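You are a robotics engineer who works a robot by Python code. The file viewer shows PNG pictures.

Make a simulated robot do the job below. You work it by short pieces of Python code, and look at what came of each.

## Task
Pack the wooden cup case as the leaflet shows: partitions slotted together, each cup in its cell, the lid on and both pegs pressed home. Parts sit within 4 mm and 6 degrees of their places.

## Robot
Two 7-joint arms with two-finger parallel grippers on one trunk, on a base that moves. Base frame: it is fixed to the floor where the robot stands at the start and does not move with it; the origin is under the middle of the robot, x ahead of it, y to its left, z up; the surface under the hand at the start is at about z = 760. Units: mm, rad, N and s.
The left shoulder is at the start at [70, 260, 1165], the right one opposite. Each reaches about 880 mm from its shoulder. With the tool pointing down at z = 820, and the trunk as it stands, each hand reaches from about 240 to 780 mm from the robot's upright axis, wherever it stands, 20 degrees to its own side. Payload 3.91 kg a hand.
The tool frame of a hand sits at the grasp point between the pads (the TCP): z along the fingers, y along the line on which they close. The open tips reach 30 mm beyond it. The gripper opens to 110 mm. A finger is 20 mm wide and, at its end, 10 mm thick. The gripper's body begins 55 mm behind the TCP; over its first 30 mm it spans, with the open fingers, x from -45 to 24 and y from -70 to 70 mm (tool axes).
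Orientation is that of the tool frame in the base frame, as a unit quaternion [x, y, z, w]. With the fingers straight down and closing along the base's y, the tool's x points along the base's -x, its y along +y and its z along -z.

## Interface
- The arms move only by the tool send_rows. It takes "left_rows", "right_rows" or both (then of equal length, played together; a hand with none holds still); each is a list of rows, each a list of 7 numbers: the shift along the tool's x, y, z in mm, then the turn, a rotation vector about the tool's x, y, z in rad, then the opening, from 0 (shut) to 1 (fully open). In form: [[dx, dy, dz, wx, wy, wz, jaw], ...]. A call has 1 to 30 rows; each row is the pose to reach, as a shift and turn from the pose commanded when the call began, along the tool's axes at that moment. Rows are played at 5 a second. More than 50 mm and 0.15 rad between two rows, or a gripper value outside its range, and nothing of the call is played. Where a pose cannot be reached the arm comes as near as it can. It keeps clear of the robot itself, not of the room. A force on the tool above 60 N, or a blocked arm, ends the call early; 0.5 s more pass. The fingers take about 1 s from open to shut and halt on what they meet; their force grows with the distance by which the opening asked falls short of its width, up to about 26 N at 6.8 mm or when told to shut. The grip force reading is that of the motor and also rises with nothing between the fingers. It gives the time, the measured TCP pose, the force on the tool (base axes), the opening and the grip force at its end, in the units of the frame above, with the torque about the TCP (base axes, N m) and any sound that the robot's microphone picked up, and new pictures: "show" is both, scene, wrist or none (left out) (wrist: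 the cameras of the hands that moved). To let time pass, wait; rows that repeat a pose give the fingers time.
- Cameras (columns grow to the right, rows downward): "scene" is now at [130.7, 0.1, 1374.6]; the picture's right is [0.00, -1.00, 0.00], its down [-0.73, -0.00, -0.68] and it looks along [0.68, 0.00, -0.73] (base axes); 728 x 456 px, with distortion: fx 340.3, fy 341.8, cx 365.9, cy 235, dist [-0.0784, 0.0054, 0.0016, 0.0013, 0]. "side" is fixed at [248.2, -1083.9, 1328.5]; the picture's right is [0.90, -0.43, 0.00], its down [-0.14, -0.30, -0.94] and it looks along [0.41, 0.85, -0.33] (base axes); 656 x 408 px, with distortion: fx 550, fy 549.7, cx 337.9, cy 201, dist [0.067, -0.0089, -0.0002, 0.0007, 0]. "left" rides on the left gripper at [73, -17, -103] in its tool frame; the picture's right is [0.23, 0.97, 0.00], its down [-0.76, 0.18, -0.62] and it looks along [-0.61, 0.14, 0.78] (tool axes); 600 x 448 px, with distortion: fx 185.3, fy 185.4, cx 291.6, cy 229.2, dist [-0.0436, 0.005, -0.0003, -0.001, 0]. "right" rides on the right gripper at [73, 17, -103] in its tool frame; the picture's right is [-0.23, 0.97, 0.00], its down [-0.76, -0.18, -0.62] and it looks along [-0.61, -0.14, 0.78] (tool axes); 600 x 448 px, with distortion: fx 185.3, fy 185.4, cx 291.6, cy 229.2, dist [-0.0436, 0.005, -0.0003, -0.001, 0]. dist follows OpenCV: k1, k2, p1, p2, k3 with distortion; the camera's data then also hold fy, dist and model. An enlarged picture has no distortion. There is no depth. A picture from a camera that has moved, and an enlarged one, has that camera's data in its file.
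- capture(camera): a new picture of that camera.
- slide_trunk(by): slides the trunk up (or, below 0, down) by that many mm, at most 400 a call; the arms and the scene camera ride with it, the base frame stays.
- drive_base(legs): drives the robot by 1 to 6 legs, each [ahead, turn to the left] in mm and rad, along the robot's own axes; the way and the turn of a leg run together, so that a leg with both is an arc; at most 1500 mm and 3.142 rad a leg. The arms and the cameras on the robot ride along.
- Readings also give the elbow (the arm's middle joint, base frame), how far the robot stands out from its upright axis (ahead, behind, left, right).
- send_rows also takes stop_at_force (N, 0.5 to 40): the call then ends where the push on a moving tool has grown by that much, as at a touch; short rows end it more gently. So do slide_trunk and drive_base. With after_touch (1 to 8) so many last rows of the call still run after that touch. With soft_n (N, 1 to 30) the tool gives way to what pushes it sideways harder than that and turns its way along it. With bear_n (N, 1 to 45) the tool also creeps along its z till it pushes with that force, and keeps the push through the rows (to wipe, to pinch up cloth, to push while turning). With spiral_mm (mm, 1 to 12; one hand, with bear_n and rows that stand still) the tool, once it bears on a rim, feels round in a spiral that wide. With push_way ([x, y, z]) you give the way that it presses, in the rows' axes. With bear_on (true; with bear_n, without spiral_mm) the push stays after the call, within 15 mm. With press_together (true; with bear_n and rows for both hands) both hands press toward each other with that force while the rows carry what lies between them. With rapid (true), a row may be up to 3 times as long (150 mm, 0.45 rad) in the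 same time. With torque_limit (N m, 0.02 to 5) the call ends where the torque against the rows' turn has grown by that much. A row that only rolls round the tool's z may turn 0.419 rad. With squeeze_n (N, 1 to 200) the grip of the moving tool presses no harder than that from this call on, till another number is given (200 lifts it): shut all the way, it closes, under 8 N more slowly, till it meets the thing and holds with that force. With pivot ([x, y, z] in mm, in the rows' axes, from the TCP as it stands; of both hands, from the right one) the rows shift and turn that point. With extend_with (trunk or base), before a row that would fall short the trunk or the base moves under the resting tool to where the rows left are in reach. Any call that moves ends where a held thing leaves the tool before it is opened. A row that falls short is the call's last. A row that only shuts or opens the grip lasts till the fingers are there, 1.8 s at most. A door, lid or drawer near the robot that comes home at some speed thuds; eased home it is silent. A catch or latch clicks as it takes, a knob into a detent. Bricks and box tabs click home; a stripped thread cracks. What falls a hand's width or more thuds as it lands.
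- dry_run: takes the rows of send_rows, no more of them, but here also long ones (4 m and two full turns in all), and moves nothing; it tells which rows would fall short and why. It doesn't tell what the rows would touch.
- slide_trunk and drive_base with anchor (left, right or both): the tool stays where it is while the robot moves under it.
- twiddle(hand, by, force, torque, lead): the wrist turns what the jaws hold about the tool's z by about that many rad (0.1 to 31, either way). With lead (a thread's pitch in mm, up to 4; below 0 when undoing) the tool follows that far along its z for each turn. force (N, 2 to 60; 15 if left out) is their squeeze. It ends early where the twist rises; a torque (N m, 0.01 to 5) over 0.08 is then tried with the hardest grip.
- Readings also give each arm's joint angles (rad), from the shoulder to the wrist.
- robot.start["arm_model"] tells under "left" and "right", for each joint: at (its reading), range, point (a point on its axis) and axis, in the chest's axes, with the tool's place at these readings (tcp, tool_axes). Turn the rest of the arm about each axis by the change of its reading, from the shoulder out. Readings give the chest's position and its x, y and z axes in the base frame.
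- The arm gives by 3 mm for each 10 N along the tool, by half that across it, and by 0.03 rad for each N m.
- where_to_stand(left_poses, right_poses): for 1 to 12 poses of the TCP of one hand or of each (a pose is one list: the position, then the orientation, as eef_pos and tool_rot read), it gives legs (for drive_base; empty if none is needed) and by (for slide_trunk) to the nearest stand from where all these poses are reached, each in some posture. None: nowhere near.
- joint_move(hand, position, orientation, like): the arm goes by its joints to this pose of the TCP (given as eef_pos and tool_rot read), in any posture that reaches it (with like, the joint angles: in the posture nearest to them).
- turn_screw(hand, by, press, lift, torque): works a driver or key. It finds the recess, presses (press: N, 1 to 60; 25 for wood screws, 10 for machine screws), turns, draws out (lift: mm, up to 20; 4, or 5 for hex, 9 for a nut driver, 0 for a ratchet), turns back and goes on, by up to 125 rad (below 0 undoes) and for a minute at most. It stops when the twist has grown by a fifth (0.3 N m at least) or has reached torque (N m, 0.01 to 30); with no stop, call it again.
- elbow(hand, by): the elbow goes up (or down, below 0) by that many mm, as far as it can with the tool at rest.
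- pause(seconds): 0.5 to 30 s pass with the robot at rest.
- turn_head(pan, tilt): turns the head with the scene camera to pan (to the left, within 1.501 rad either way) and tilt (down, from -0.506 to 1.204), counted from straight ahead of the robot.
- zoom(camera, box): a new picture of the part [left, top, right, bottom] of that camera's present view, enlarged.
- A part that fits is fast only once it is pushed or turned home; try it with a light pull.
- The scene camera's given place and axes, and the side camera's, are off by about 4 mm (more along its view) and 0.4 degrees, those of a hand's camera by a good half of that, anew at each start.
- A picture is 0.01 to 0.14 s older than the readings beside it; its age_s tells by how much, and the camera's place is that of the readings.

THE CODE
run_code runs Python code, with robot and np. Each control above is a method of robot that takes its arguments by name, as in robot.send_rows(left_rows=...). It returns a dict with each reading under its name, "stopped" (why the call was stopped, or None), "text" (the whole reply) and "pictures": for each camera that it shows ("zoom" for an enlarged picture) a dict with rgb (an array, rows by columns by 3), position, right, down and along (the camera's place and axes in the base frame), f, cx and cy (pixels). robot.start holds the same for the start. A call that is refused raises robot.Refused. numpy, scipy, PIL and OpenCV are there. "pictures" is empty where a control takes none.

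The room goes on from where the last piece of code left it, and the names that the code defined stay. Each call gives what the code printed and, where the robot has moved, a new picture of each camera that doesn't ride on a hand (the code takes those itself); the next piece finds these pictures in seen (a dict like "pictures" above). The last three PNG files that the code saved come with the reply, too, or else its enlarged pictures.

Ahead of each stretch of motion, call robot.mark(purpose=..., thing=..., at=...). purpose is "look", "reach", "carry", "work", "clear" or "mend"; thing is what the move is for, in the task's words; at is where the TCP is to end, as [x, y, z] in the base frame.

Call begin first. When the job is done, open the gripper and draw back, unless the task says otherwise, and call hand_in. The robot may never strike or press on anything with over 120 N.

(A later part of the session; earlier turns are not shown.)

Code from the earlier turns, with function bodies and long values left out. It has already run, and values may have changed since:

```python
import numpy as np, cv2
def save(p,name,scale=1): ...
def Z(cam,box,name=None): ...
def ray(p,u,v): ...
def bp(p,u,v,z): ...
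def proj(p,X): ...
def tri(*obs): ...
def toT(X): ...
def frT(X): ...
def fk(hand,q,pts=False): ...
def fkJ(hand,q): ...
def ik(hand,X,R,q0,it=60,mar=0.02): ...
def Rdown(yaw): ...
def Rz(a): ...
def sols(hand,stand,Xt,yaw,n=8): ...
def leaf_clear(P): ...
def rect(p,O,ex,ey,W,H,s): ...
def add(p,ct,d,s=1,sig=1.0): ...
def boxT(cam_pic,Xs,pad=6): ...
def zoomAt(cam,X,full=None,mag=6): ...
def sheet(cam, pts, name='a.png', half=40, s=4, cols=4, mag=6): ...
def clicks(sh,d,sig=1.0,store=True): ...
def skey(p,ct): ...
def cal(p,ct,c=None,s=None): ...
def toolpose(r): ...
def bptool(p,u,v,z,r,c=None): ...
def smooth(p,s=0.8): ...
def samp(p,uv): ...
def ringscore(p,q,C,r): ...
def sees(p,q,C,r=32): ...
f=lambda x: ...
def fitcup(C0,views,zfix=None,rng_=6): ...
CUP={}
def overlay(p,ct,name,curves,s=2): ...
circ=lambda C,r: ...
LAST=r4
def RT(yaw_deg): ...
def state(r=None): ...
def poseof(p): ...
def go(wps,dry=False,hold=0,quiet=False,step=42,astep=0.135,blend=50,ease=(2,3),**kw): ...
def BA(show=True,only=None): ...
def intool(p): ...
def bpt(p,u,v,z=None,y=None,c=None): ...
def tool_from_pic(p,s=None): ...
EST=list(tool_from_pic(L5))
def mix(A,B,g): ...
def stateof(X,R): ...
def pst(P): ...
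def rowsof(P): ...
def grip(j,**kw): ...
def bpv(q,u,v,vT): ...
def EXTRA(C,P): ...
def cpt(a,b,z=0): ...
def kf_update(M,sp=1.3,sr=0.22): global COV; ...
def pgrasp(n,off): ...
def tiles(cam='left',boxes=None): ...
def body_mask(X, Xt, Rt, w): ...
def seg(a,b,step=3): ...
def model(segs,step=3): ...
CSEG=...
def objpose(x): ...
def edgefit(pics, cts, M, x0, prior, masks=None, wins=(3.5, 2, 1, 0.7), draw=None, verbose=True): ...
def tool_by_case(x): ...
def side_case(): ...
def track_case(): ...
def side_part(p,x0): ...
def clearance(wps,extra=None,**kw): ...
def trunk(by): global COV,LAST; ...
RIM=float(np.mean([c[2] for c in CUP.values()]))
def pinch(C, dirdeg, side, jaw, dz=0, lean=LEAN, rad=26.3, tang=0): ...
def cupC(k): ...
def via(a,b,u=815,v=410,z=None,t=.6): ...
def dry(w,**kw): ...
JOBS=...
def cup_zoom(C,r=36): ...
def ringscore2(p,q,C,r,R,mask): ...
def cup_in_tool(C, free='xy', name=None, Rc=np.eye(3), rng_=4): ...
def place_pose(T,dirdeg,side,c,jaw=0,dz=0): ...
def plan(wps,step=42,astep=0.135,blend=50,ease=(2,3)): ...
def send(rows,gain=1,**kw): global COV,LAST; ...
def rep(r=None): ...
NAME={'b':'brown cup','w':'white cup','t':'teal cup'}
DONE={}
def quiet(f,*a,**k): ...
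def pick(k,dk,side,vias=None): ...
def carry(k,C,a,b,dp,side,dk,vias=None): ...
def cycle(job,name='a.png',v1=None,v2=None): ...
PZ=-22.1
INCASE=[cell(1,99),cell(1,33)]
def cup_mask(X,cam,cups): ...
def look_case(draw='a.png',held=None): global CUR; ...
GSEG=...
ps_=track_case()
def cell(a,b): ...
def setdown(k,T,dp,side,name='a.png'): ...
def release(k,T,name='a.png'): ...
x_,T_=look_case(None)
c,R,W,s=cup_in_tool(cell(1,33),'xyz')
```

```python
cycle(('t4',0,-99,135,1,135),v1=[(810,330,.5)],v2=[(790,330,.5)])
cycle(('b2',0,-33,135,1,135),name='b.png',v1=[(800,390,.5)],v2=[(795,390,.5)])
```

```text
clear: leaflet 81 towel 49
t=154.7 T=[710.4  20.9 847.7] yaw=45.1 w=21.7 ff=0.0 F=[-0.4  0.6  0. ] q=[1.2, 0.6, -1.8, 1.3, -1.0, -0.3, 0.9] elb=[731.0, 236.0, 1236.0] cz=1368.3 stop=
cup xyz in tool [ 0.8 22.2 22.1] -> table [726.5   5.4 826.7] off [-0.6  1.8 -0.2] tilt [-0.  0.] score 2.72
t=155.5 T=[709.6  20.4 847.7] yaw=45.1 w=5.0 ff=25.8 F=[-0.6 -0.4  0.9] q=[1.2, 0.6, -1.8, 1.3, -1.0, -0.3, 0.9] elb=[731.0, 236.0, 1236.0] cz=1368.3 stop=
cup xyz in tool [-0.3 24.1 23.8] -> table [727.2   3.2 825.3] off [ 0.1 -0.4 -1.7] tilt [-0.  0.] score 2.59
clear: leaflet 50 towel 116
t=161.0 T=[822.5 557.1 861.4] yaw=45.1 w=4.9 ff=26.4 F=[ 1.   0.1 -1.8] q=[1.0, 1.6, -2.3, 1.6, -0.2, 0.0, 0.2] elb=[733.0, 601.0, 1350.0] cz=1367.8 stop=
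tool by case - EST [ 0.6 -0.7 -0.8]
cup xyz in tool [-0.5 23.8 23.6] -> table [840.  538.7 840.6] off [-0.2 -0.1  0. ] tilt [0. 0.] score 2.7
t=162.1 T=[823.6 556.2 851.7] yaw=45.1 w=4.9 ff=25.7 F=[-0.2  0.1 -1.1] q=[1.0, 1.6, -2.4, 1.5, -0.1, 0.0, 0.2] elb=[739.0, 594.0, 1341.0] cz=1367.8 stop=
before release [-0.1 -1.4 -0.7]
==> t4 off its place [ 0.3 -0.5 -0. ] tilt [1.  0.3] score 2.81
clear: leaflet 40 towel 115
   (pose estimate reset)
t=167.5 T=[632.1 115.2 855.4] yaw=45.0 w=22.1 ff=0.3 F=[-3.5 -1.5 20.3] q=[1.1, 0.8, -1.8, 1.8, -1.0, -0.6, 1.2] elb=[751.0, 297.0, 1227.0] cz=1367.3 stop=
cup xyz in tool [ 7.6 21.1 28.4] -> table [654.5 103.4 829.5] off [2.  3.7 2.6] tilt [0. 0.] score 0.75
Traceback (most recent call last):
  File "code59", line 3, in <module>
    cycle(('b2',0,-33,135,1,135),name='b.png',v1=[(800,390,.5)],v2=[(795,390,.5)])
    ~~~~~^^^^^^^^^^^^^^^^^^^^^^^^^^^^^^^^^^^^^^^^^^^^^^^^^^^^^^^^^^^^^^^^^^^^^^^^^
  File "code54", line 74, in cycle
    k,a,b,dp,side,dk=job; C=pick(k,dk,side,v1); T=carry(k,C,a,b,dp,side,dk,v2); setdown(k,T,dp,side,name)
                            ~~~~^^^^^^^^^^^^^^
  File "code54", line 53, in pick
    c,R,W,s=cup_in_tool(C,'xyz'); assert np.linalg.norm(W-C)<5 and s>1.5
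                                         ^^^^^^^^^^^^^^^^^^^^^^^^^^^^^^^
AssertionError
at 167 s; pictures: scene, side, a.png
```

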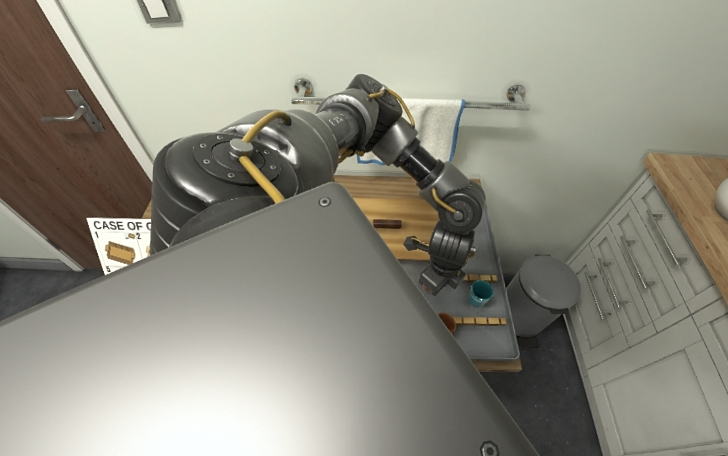

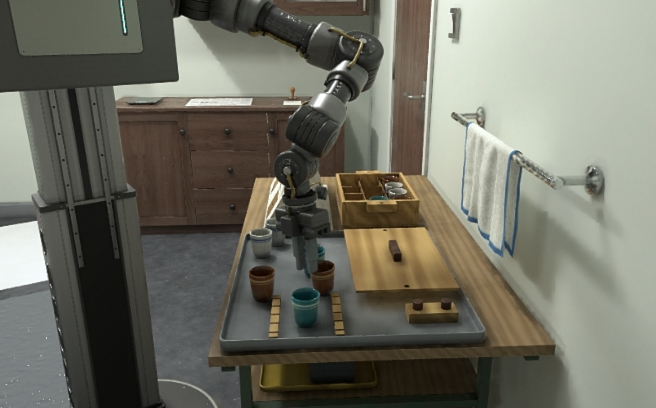

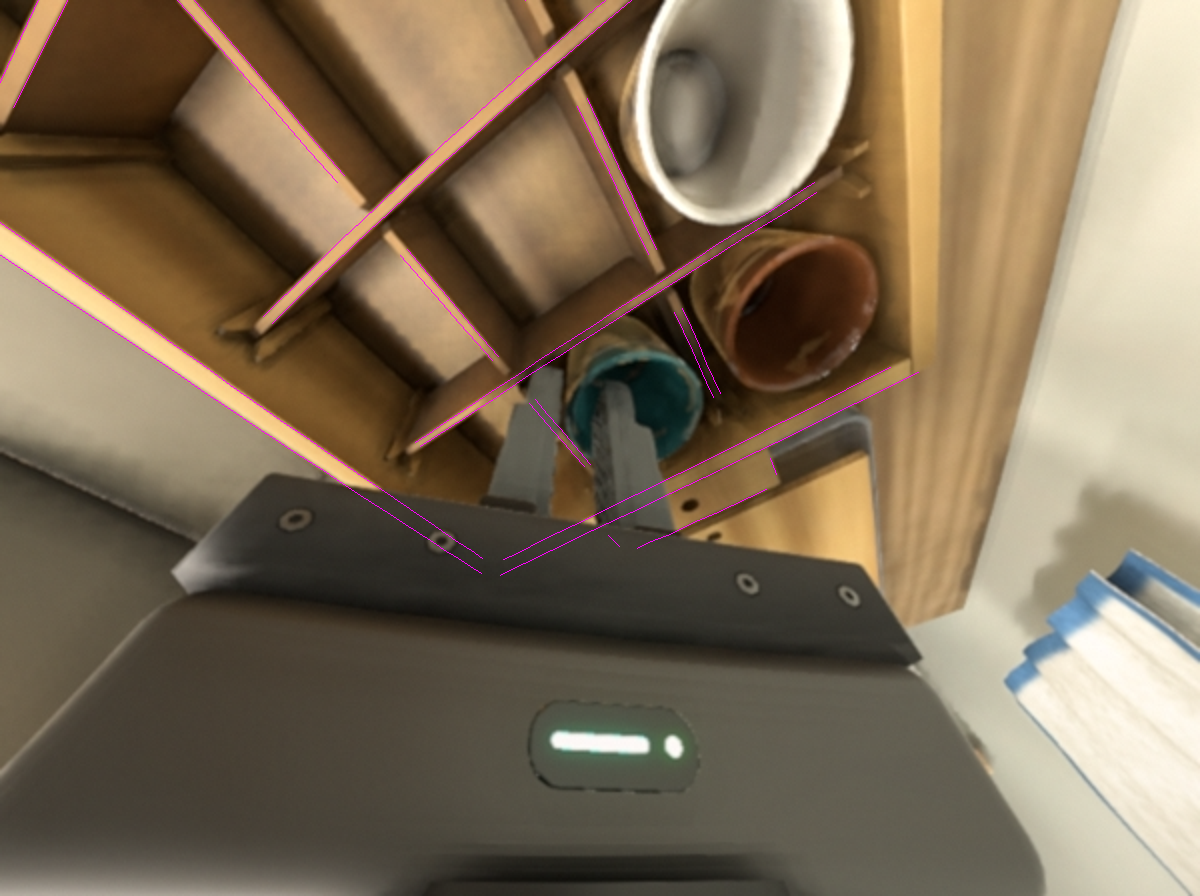

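```python
save(robot.capture(camera='left')['pictures']['left'],'a.png',2)
c,R,W,s=cup_in_tool(cupC('b2'),'all','b.png',rng_=16)
ps_=zoomAt('side',frT(cupC('b2'))); overlay(ps_,'side','c.png',[circ(CUP['b2'],27.1),circ(CUP['t3'],27.1)])
```

```text
cup all in tool [-6.9 34.1 31.8] -> table [653.7  83.8 827.6] off [  1.2 -15.9   0.7] tilt [-0.6  0.4] score 1.21
at 167 s; pictures: a.png, b.png, c.png
```

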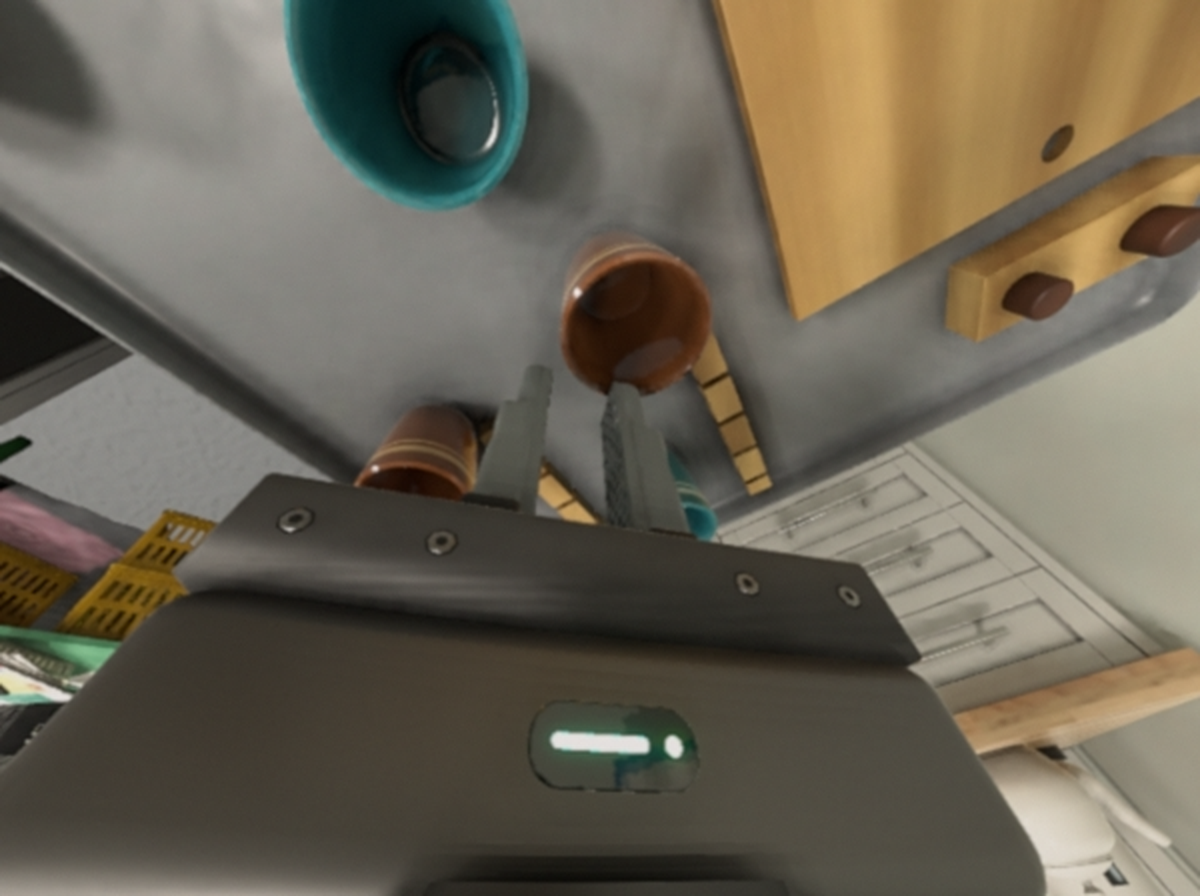

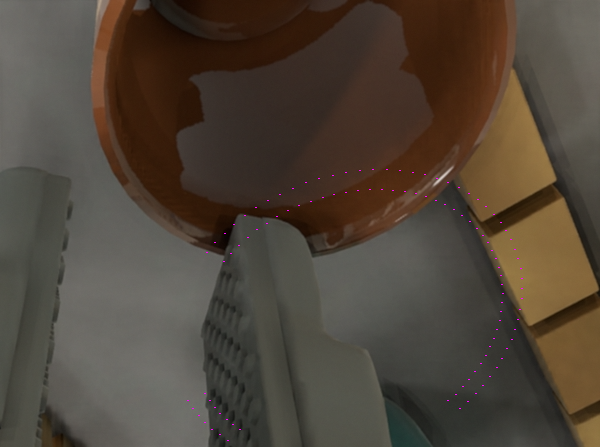

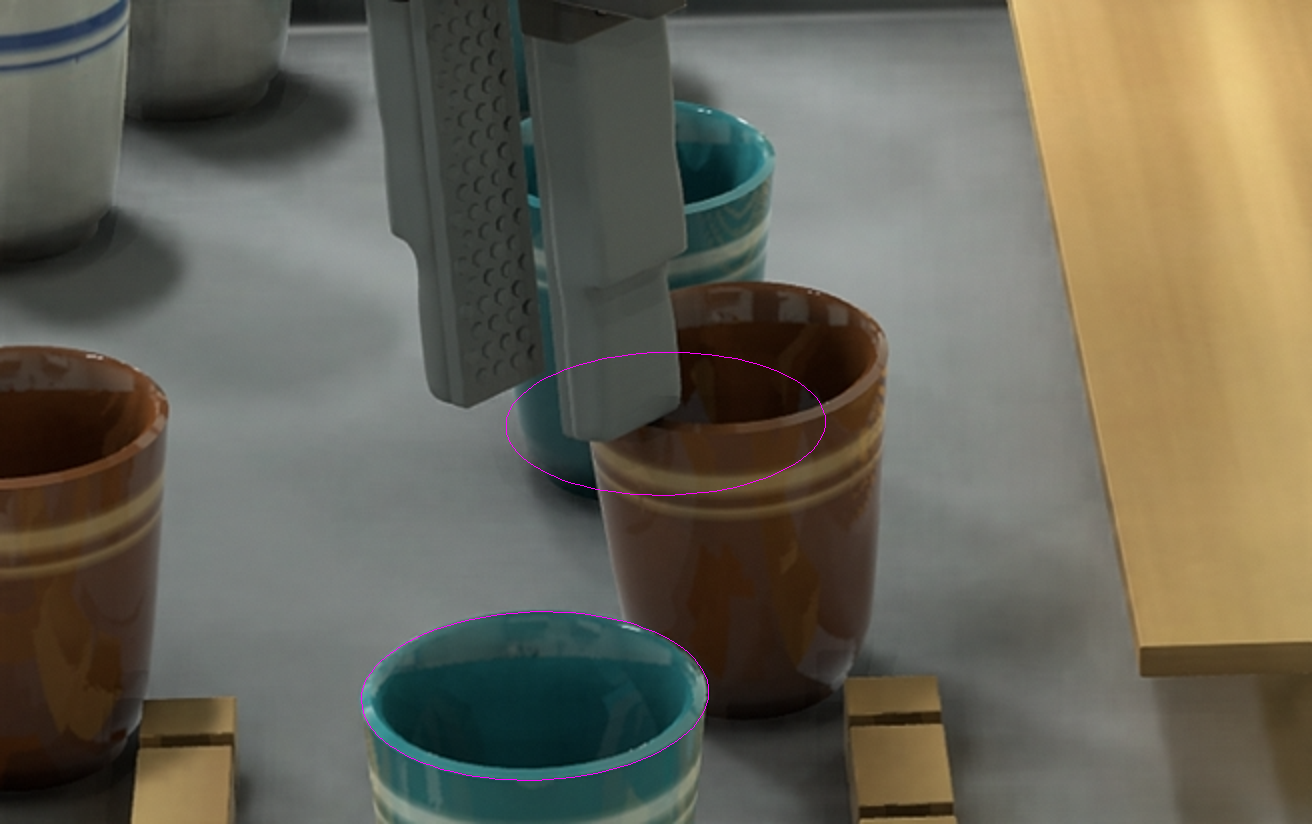

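```python
Gold=pinch(cupC('b2'),135,1,.2)
qs=cal(ps_,'side'); C0=toT(bp(qs,738/2,352/2,RIM)); print(C0)
c,R,W,s=cup_in_tool(C0,'xyz','a.png',rng_=6)
def fresh_views(k):
    C=CUP[k]; v=[(zoomAt('side',C),'side')]
    return v
def check_cup(k,rng_=4):
    C=CUP[k].copy(); C[2]=RIM; vs=fresh_views(k); Cn,s,n=fitcup(C,vs,zfix=True,rng_=rng_); print('check',k,toT(Cn),'moved',toT(Cn-C),'score',round(s,2)); return Cn,s
CUP['b2']=frT([W[0],W[1],RIM])
for k in ('b2','b3','t3','t1','t2','w1','w2'): check_cup(k)
pw=Z('side',[230,205,350,330]); overlay(pw,'side','b.png',[circ(CUP[k],27.1) for k in ('b2','b3','t3','t1','t2','w1','w2')],s=2)
```

```text
[665.8 125.6 827. ]
cup xyz in tool [29.9 13.9 29.9] -> table [665.3 124.1 827.2] off [-0.5 -1.4  0.2] tilt [0. 0.] score 2.21
check b2 [662.9 121.9 827. ] moved [-2.4 -2.3  0. ] score 1.42
check b3 [541.1 108.1 827. ] moved [ 0.1 -1.4  0. ] score 2.93
check t3 [629.4   5.6 827. ] moved [-0.2 -1.   0. ] score 3.01
check t1 [633.5 393.2 827. ] moved [4.3 1.2 0. ] score 0.29
check t2 [648.8 209.3 827. ] moved [ 0.2 -0.7  0. ] score 1.46
check w1 [555.8 390.6 827. ] moved [-0.5 -0.4  0. ] score 1.61
check w2 [524.5 321.1 827. ] moved [ 0.5 -1.1  0. ] score 2.97
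at 167 s; pictures: a.png, b.png
```

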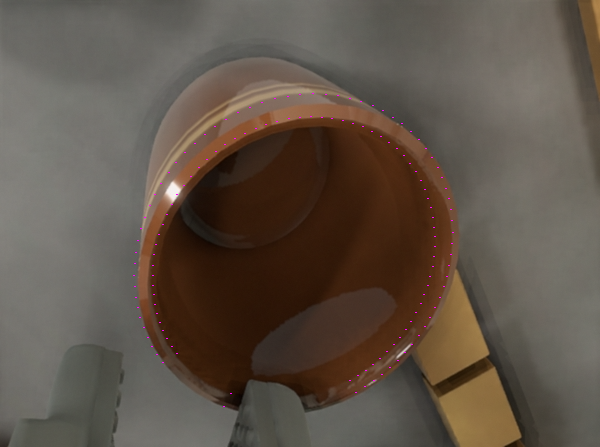

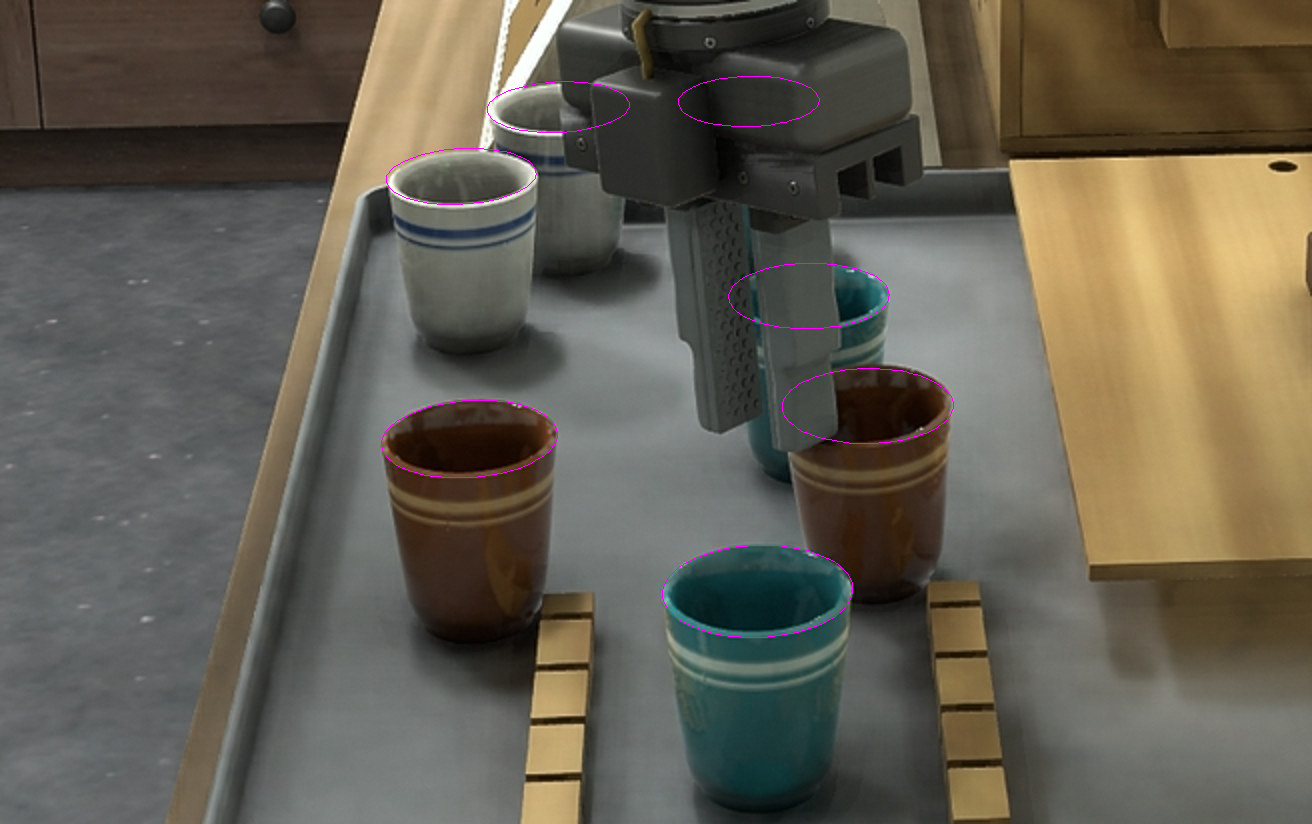

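```python
EST[:]=poseof(Gold); COV=np.diag([1.2,1.2,1.]+[np.radians(.1)]*3)**2
C=cupC('b2'); H=pinch(C,135,1,.2,21)
robot.mark(purpose='mend',thing='brown cup',at=frT(H[:3]).tolist())
go([(Gold[0],Gold[1],868)+Gold[3:],H],step=7,blend=5,ease=(1,1))
c,R,W,s=cup_in_tool(C,'all','a.png',rng_=6)
check_cup('b2')
```

```text
t=169.3 T=[647.1 143.1 868.2] yaw=45.2 w=21.9 ff=0.1 F=[ 0.3  0.3 -0.8] q=[1.1, 0.8, -1.8, 1.9, -1.0, -0.6, 1.2] elb=[763.0, 326.0, 1236.0] cz=1367.9 stop=
cup all in tool [ 2.7 22.3 42.3] -> table [667.4 126.  827.7] off [2.2 1.9 0.7] tilt [-0.6 -1. ] score 2.66
check b2 [667.5 124.6 827. ] moved [2.3 0.4 0. ] score 2.73
at 169 s; pictures: scene, side, a.png
```

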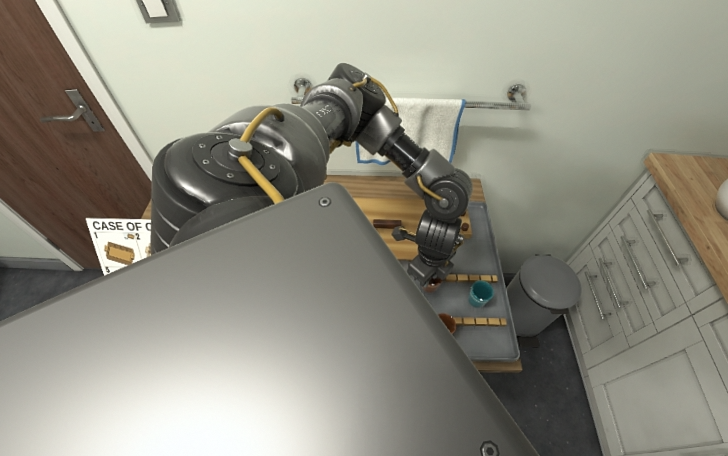

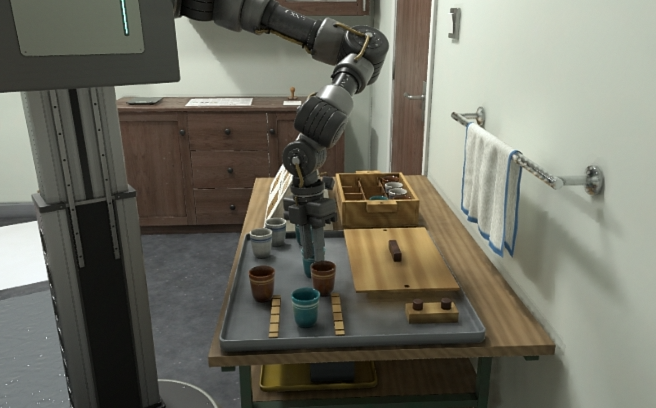

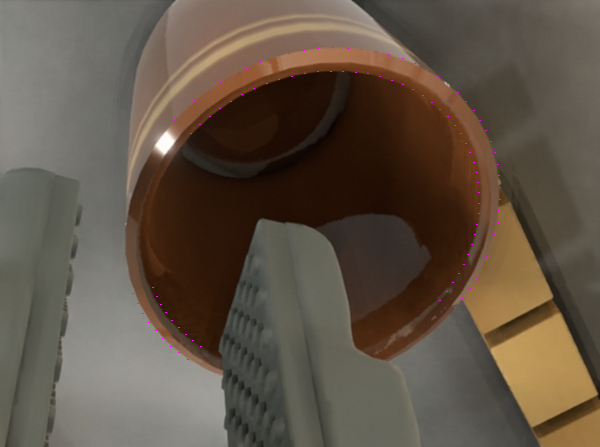

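```python
CUP['b2']=frT([667.5,125.6,RIM]); C=cupC('b2'); G=pinch(C,135,1,.2)
robot.mark(purpose='reach',thing='brown cup',at=frT(G[:3]).tolist())
go([G],step=10,ease=(1,2))
r_=grip(0); assert 3<r_['left_gripper_width']<8
T=carry('b2',C,0,-33,135,1,135,[(795,390,.5)]); setdown('b2',T,135,1)
def cycle(job,name='a.png',v1=None,v2=None):
    k,a,b,dp,side,dk=job; Cn,s=check_cup(k); assert s>1.4 and np.linalg.norm((Cn-CUP[k])[:2])<3
    C=pick(k,dk,side,v1); T=carry(k,C,a,b,dp,side,dk,v2); setdown(k,T,dp,side,name)
cycle(('b3',0,33,135,1,135),name='b.png',v1=[(800,390,.5)],v2=[(800,390,.5)])
```

```text
t=170.4 T=[648.2 145.2 847.2] yaw=45.1 w=21.9 ff=0.0 F=[ 0.  -0.1  0.2] q=[1.1, 0.8, -1.8, 1.8, -1.0, -0.6, 1.1] elb=[762.0, 330.0, 1225.0] cz=1367.9 stop=
t=171.2 T=[648.2 144.8 847.4] yaw=45.1 w=4.8 ff=26.0 F=[-0.6 -0.4  0.6] q=[1.1, 0.8, -1.8, 1.8, -1.0, -0.6, 1.1] elb=[762.0, 330.0, 1225.0] cz=1367.9 stop=
cup xyz in tool [-0.  23.6 22.7] -> table [666.9 126.2 826.3] off [-0.6  0.6 -0.7] tilt [-0.  0.] score 2.41
clear: leaflet 45 towel 120
t=176.3 T=[822.3 622.2 859.7] yaw=45.1 w=4.7 ff=26.4 F=[ 0.6 -0.3  0.2] q=[0.9, 1.6, -2.4, 1.4, 0.0, 0.1, 0.2] elb=[727.0, 607.0, 1351.0] cz=1365.6 stop=
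tool by case - EST [ 0.3 -0.9 -0.6]
cup xyz in tool [-0.1 23.3 22.5] -> table [840.  604.5 840.3] off [ 0.1 -0.4 -0.3] tilt [-0.  0.] score 2.56
t=177.6 T=[822.5 623.5 851.2] yaw=45.1 w=4.7 ff=26.3 F=[-1.   0.1  0.4] q=[0.9, 1.6, -2.5, 1.4, 0.1, 0.1, 0.2] elb=[737.0, 597.0, 1338.0] cz=1365.7 stop=
before release [-0.6 -0.3 -0.2]
==> b2 off its place [-0.4 -0.2  0.1] tilt [-1.  -0.1] score 2.62
check b3 [541.1 108.1 827. ] moved [ 0.  -1.4  0. ] score 2.92
clear: leaflet 37 towel 119
t=183.8 T=[522.9 129.1 847.3] yaw=45.0 w=22.3 ff=0.1 F=[-0.1 -0.  -0.2] q=[1.1, 0.5, -2.0, 2.0, -1.1, -0.7, 1.6] elb=[712.0, 222.0, 1206.0] cz=1365.1 stop=
cup xyz in tool [ 0.4 24.4 22.7] -> table [541.6 109.7 826.4] off [ 0.5  0.2 -0.5] tilt [ 0. -0.] score 2.48
t=184.6 T=[521.7 127.7 846.4] yaw=45.0 w=4.6 ff=26.1 F=[ 0.9 -0.5  2.5] q=[1.1, 0.5, -2.0, 2.0, -1.1, -0.7, 1.6] elb=[715.0, 221.0, 1209.0] cz=1366.3 stop=
cup xyz in tool [-0.4 23.8 24.2] -> table [540.7 109.4 824.9] off [-0.3 -0.  -2.1] tilt [ 0. -0.] score 2.29
clear: leaflet 47 towel 124
t=190.7 T=[821.9 689.2 862.8] yaw=44.9 w=4.5 ff=26.3 F=[-0.1 -0.7  0.3] q=[2.0, 2.1, -2.6, 1.2, -0.8, 0.1, -0.6] elb=[614.0, 704.0, 1270.0] cz=1366.3 stop=
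tool by case - EST [-0.6 -0.8 -0.2]
cup xyz in tool [-0.5 23.8 24.2] -> table [839.5 670.6 840.6] off [-0.1 -0.3 -0. ] tilt [0. 0.] score 2.54
t=192.0 T=[822.9 688.  852.7] yaw=44.9 w=4.5 ff=25.5 F=[ 0.2  0.1 -1.2] q=[2.1, 2.2, -2.6, 1.1, -0.9, 0.1, -0.7] elb=[611.0, 702.0, 1252.0] cz=1366.5 stop=
before release [-1.  -0.2 -0.1]
==> b3 off its place [-0.  -0.1 -0.1] tilt [ 0.6 -0.1] score 2.57
at 193 s; pictures: scene, side, a.png, b.png
```

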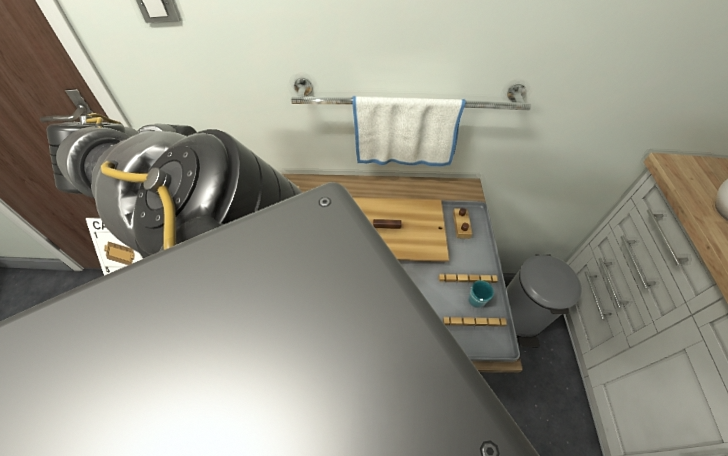

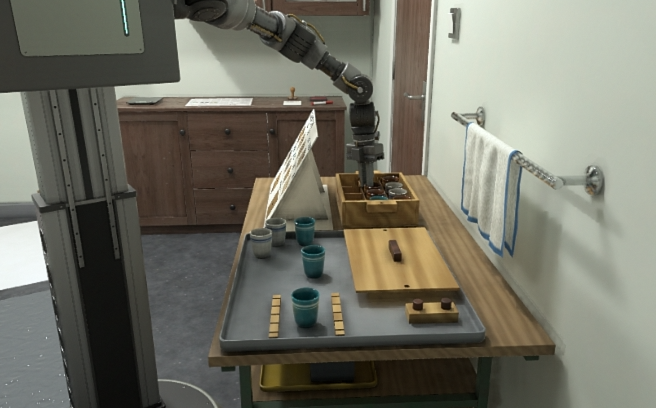

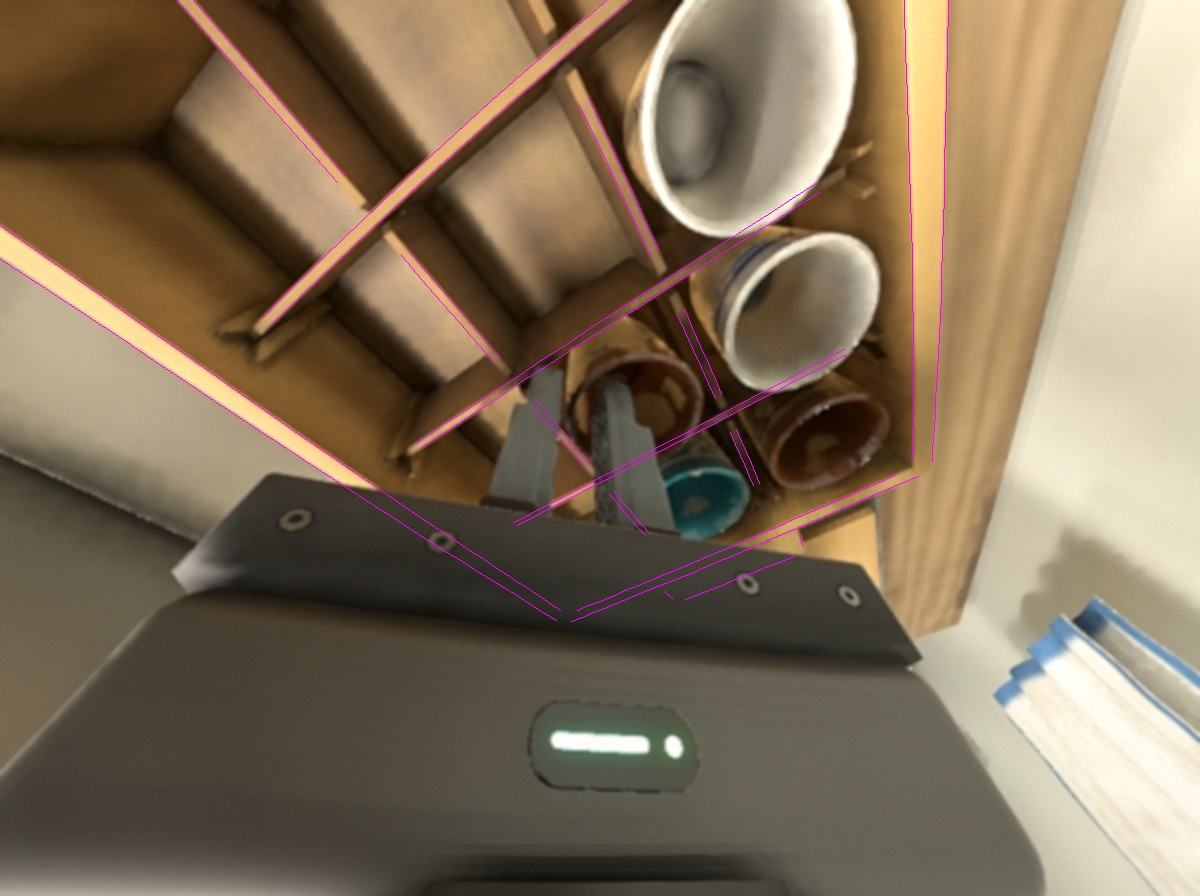

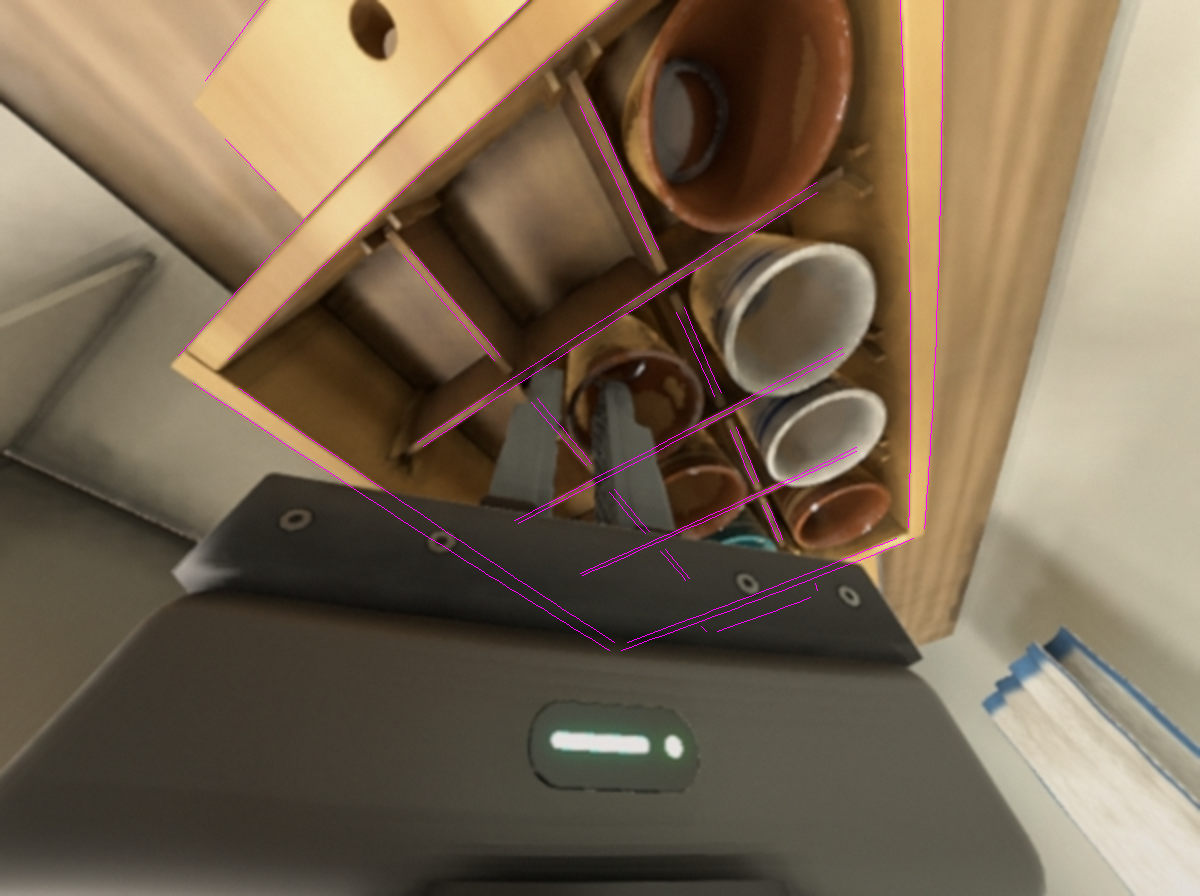

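```python
def armclear():
    X,R,P,J=fkJ('left',np.array(LAST['left_joint angles'])); A=np.array(LAST['chest axes']).T; P=np.array([toT(A@p+LAST['chest position']) for p in P]); print('arm-leaflet clearance %.0f'%leaf_clear(P),'wrist',P[4],P[5])
armclear()
cycle(('t3',0,99,315,-1,315),v1=[(805,390,.5)],v2=[(805,390,.5)]); armclear()
cycle(('t2',-1,33,315,-1,315),name='b.png',v1=[(805,400,.5)],v2=[(805,400,.5)]); armclear()
```

```text
arm-leaflet clearance 84 wrist [ 801.3  704.  1118.1] [ 807.5  702.2 1040.8]
check t3 [629.3   5.4 827. ] moved [-0.2 -1.2  0. ] score 3.12
clear: leaflet 48 towel 120
t=201.0 T=[647.7 -13.4 848.1] yaw=45.1 w=21.5 ff=0.2 F=[-0.6 -0.2 -0.4] q=[1.2, 0.4, -1.7, 1.1, -1.2, -0.1, 0.9] elb=[688.0, 175.0, 1220.0] cz=1364.7 stop=
cup xyz in tool [  1.2 -24.7  22.7] -> table [629.9   7.7 826.6] off [ 0.4  1.1 -0.4] tilt [0. 0.] score 2.79
t=201.8 T=[647.9 -13.5 847.9] yaw=45.2 w=4.9 ff=26.1 F=[-1.2 -0.2  0.2] q=[1.2, 0.4, -1.7, 1.1, -1.2, -0.1, 0.9] elb=[686.0, 174.0, 1219.0] cz=1364.7 stop=
cup xyz in tool [ -0.7 -24.3  22.6] -> table [628.9   6.  826.6] off [-0.7 -0.6 -0.4] tilt [0. 0.] score 2.69
clear: leaflet 64 towel 87
t=208.4 T=[860.  718.2 861.4] yaw=45.0 w=4.8 ff=26.1 F=[ 0.4  0.1 -0.7] q=[0.6, 1.4, -2.6, 1.0, 0.3, 0.5, 0.5] elb=[740.0, 573.0, 1297.0] cz=1367.5 stop=
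tool by case - EST [ 0.2 -0.5 -0.4]
cup xyz in tool [ -0.7 -24.1  22.6] -> table [839.8 736.6 840.7] off [ 0.4 -0.2  0.1] tilt [-0.  0.] score 2.71
t=209.4 T=[857.5 719.7 852. ] yaw=45.0 w=4.8 ff=26.6 F=[-0.3 -0.4  1. ] q=[0.5, 1.4, -2.4, 0.9, 0.2, 0.5, 0.5] elb=[739.0, 576.0, 1288.0] cz=1367.9 stop=
before release [-1.3 -0.4 -0.5]
==> t3 off its place [-1.1  0.5 -0.2] tilt [ 0.9 -1.8] score 2.89
arm-leaflet clearance 132 wrist [ 840.2  687.9 1108.3] [ 872.1  704.9 1039.6]
check t2 [648.7 209.3 827. ] moved [ 0.2 -0.6  0. ] score 2.82
clear: leaflet 66 towel 87
t=215.5 T=[665.9 191.6 846.5] yaw=45.2 w=21.9 ff=0.0 F=[ 0.3 -0.1  0.6] q=[0.9, 0.9, -1.6, 1.7, -1.2, -0.4, 1.0] elb=[765.0, 367.0, 1214.0] cz=1365.5 stop=
cup xyz in tool [  1.1 -23.5  21. ] -> table [649.8 210.2 827.8] off [1.3 0.2 0.8] tilt [0. 0.] score 2.74
t=216.2 T=[665.9 191.7 846.5] yaw=44.9 w=4.8 ff=26.2 F=[0.3 0.2 0.5] q=[0.9, 0.9, -1.6, 1.7, -1.2, -0.4, 1.0] elb=[765.0, 367.0, 1214.0] cz=1365.5 stop=
cup xyz in tool [ -0.1 -24.2  22.4] -> table [648.3 209.9 826.5] off [-0.2 -0.  -0.5] tilt [0. 0.] score 2.65
clear: leaflet 39 towel 125
t=221.4 T=[791.5 651.9 860.4] yaw=45.1 w=4.8 ff=26.4 F=[ 0.1  0.  -0.4] q=[0.9, 1.6, -2.4, 1.4, -0.2, 0.2, 0.2] elb=[732.0, 606.0, 1350.0] cz=1367.5 stop=
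tool by case - EST [-1.  -0.2  0.5]
cup xyz in tool [  0.5 -23.8  20.5] -> table [774.2 670.6 842.5] off [ 0.6 -0.   1.9] tilt [-0.  0.] score 2.81
t=222.9 T=[791.4 651.9 849.1] yaw=45.2 w=4.8 ff=26.5 F=[-0.5 -0.5  0.6] q=[0.8, 1.6, -2.4, 1.4, -0.1, 0.2, 0.2] elb=[736.0, 595.0, 1338.0] cz=1367.4 stop=stopped in row 4 (left hand): the force on the tool changed 
before release [ 0.1 -0.5  0.6]
==> t2 off its place [0.6 0.1 1.8] tilt [-1.1  1. ] score 2.89
arm-leaflet clearance 79 wrist [ 799.2  624.5 1113.1] [ 805.8  637.8 1037. ]
at 223 s; pictures: scene, side, a.png, b.png
```

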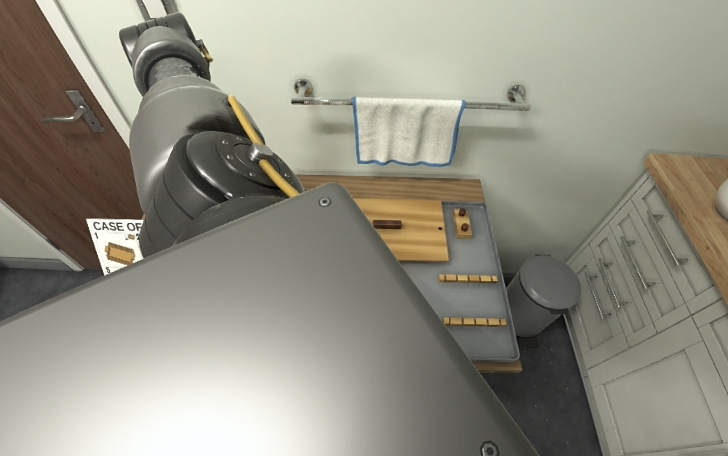

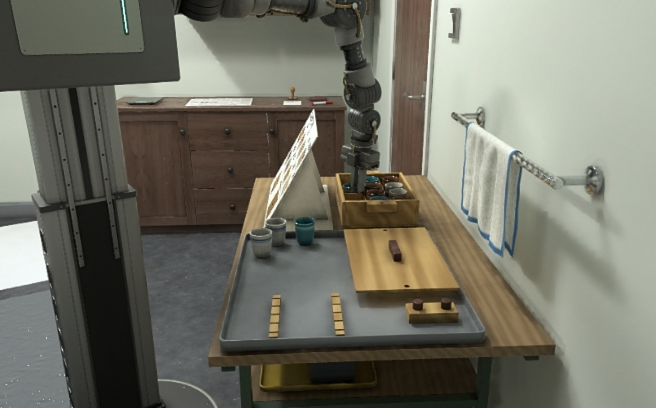

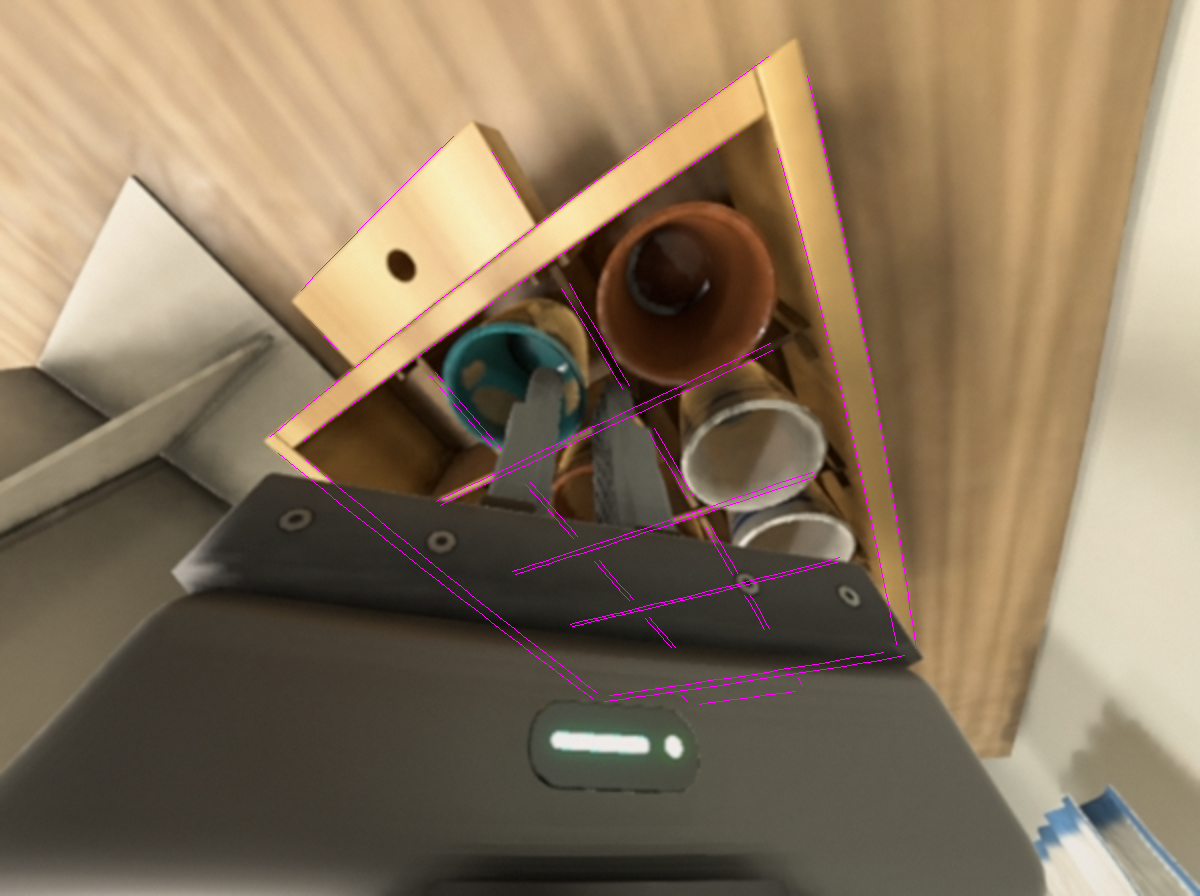

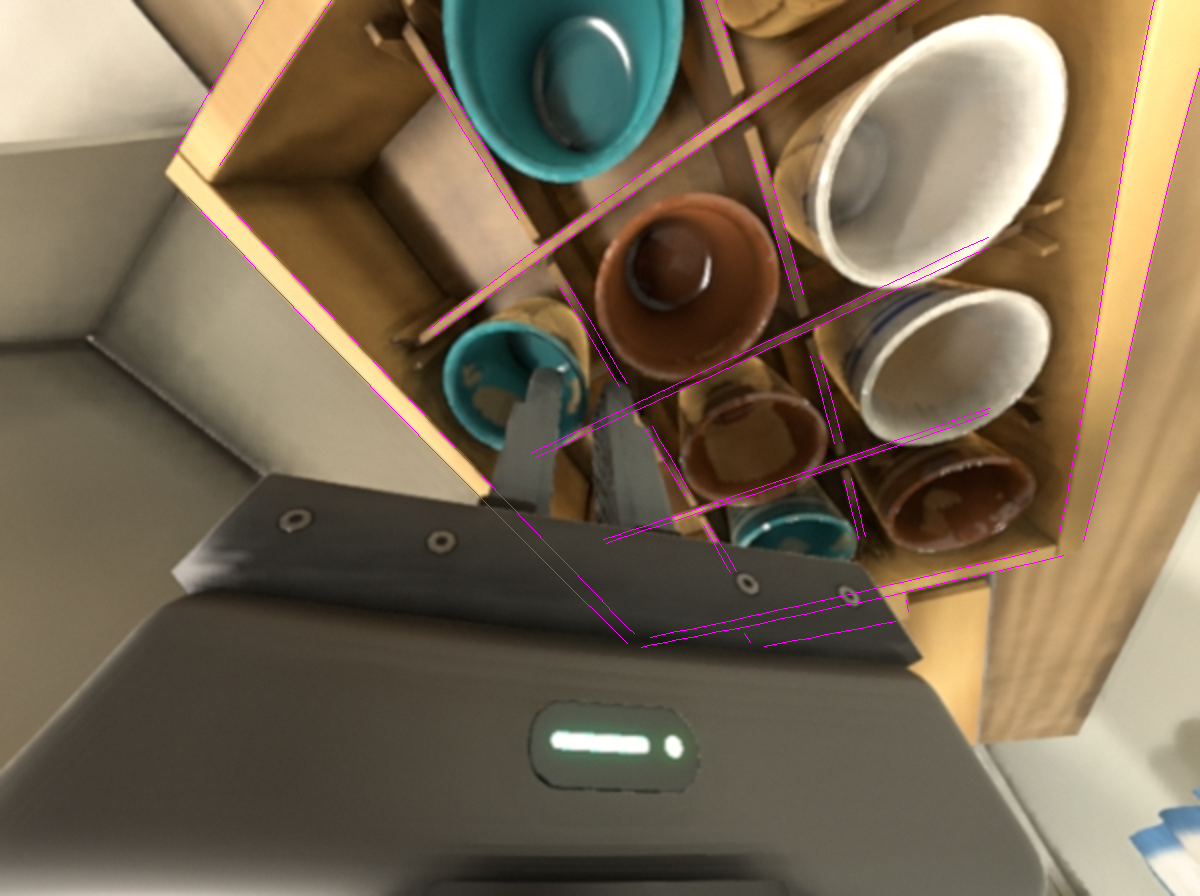

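```python
cycle(('t1',-1,-33,315,-1,315),v1=[(810,365,.5)],v2=[(810,365,.5)]); armclear()
cycle(('w1',-1,99,315,-1,300),name='b.png',v1=[(815,350,.4)],v2=[(815,350,.6)]); armclear()
```

```text
check t1 [630.2 391.9 827. ] moved [ 0.9 -0.2  0. ] score 2.54
clear: leaflet 35 towel 121
t=227.9 T=[649.  372.7 846.8] yaw=45.0 w=21.7 ff=0.2 F=[ 0.3 -0.1  0.7] q=[0.8, 1.3, -1.8, 2.0, -0.8, -0.5, 0.8] elb=[763.0, 505.0, 1270.0] cz=1368.2 stop=
cup xyz in tool [  1.  -23.6  23. ] -> table [630.5 392.3 826. ] off [ 1.2  0.3 -1. ] tilt [-0.  0.] score 2.82
t=228.6 T=[649.2 372.8 846.8] yaw=45.1 w=4.5 ff=26.6 F=[1.1 0.2 0. ] q=[0.8, 1.3, -1.8, 2.0, -0.8, -0.5, 0.8] elb=[762.0, 505.0, 1270.0] cz=1368.2 stop=
cup xyz in tool [  0.3 -23.9  22.9] -> table [629.7 392.  826.1] off [ 0.5 -0.  -0.9] tilt [-0.  0.] score 2.74
clear: leaflet 29 towel 122
t=233.0 T=[791.7 585.7 862.8] yaw=44.9 w=4.5 ff=25.9 F=[ 0.5 -0.  -1.6] q=[0.8, 1.6, -2.0, 1.6, -0.4, 0.1, 0.2] elb=[734.0, 599.0, 1348.0] cz=1364.9 stop=
tool by case - EST [-0.6 -0.8  1.2]
cup xyz in tool [  0.4 -24.1  23. ] -> table [773.6 604.7 841.5] off [-0.2  0.1  0.9] tilt [-0.  0.] score 2.77
t=234.2 T=[791.9 586.4 851.9] yaw=45.0 w=4.5 ff=25.5 F=[-0.6 -0.7  0. ] q=[0.7, 1.6, -2.1, 1.5, -0.4, 0.1, 0.2] elb=[740.0, 590.0, 1339.0] cz=1364.9 stop=
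before release [ 0.5 -1.   0.6]
==> t1 off its place [ 0.4 -0.4  0.8] tilt [-0.1 -0.3] score 2.87
arm-leaflet clearance 80 wrist [ 808.2  563.7 1117.5] [ 807.2  572.4 1040.4]
check w1 [556.9 390.3 827. ] moved [ 0.6 -0.6  0. ] score 2.8
clear: leaflet 37 towel 117
t=239.5 T=[570.1 368.2 848.5] yaw=29.8 w=21.7 ff=0.0 F=[-0.3 -0.8  0.5] q=[0.8, 1.2, -1.9, 2.2, -0.8, -0.7, 0.8] elb=[761.0, 469.0, 1232.0] cz=1367.7 stop=
cup xyz in tool [  1.5 -23.2  21.8] -> table [558.1 390.9 827.4] off [ 1.8 -0.1  0.4] tilt [0. 0.] score 2.77
t=240.3 T=[570.2 368.1 848.5] yaw=29.8 w=4.7 ff=25.9 F=[ 0.2 -0.5 -0.1] q=[0.8, 1.2, -1.9, 2.2, -0.8, -0.7, 0.8] elb=[761.0, 469.0, 1232.0] cz=1367.7 stop=
cup xyz in tool [  0.6 -24.   22.2] -> table [556.9 391.2 827. ] off [0.6 0.2 0. ] tilt [0. 0.] score 2.79
clear: leaflet 38 towel 113
t=245.9 T=[791.8 717.4 861.4] yaw=44.7 w=4.7 ff=26.4 F=[ 0.3  0.  -0.6] q=[0.8, 1.5, -2.6, 1.3, 0.2, 0.3, 0.3] elb=[737.0, 595.0, 1331.0] cz=1369.8 stop=
tool by case - EST [-0.1 -0.7  1.3]
cup xyz in tool [  0.4 -24.2  22.7] -> table [773.2 736.4 840.5] off [-0.2 -0.1 -0.1] tilt [0. 0.] score 2.86
t=247.0 T=[792.6 719.8 852.5] yaw=44.7 w=4.7 ff=26.0 F=[0.4 0.3 3.8] q=[0.5, 1.5, -2.4, 1.2, 0.2, 0.3, 0.3] elb=[737.0, 589.0, 1322.0] cz=1369.3 stop=
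before release [-0.   0.3  0.5]
==> w1 off its place [-0.7  1.2  0.3] tilt [0.4 0.1] score 2.92
arm-leaflet clearance 79 wrist [ 790.5  689.8 1114.5] [ 806.2  705.3 1040.2]
at 248 s; pictures: scene, side, a.png, b.png
```

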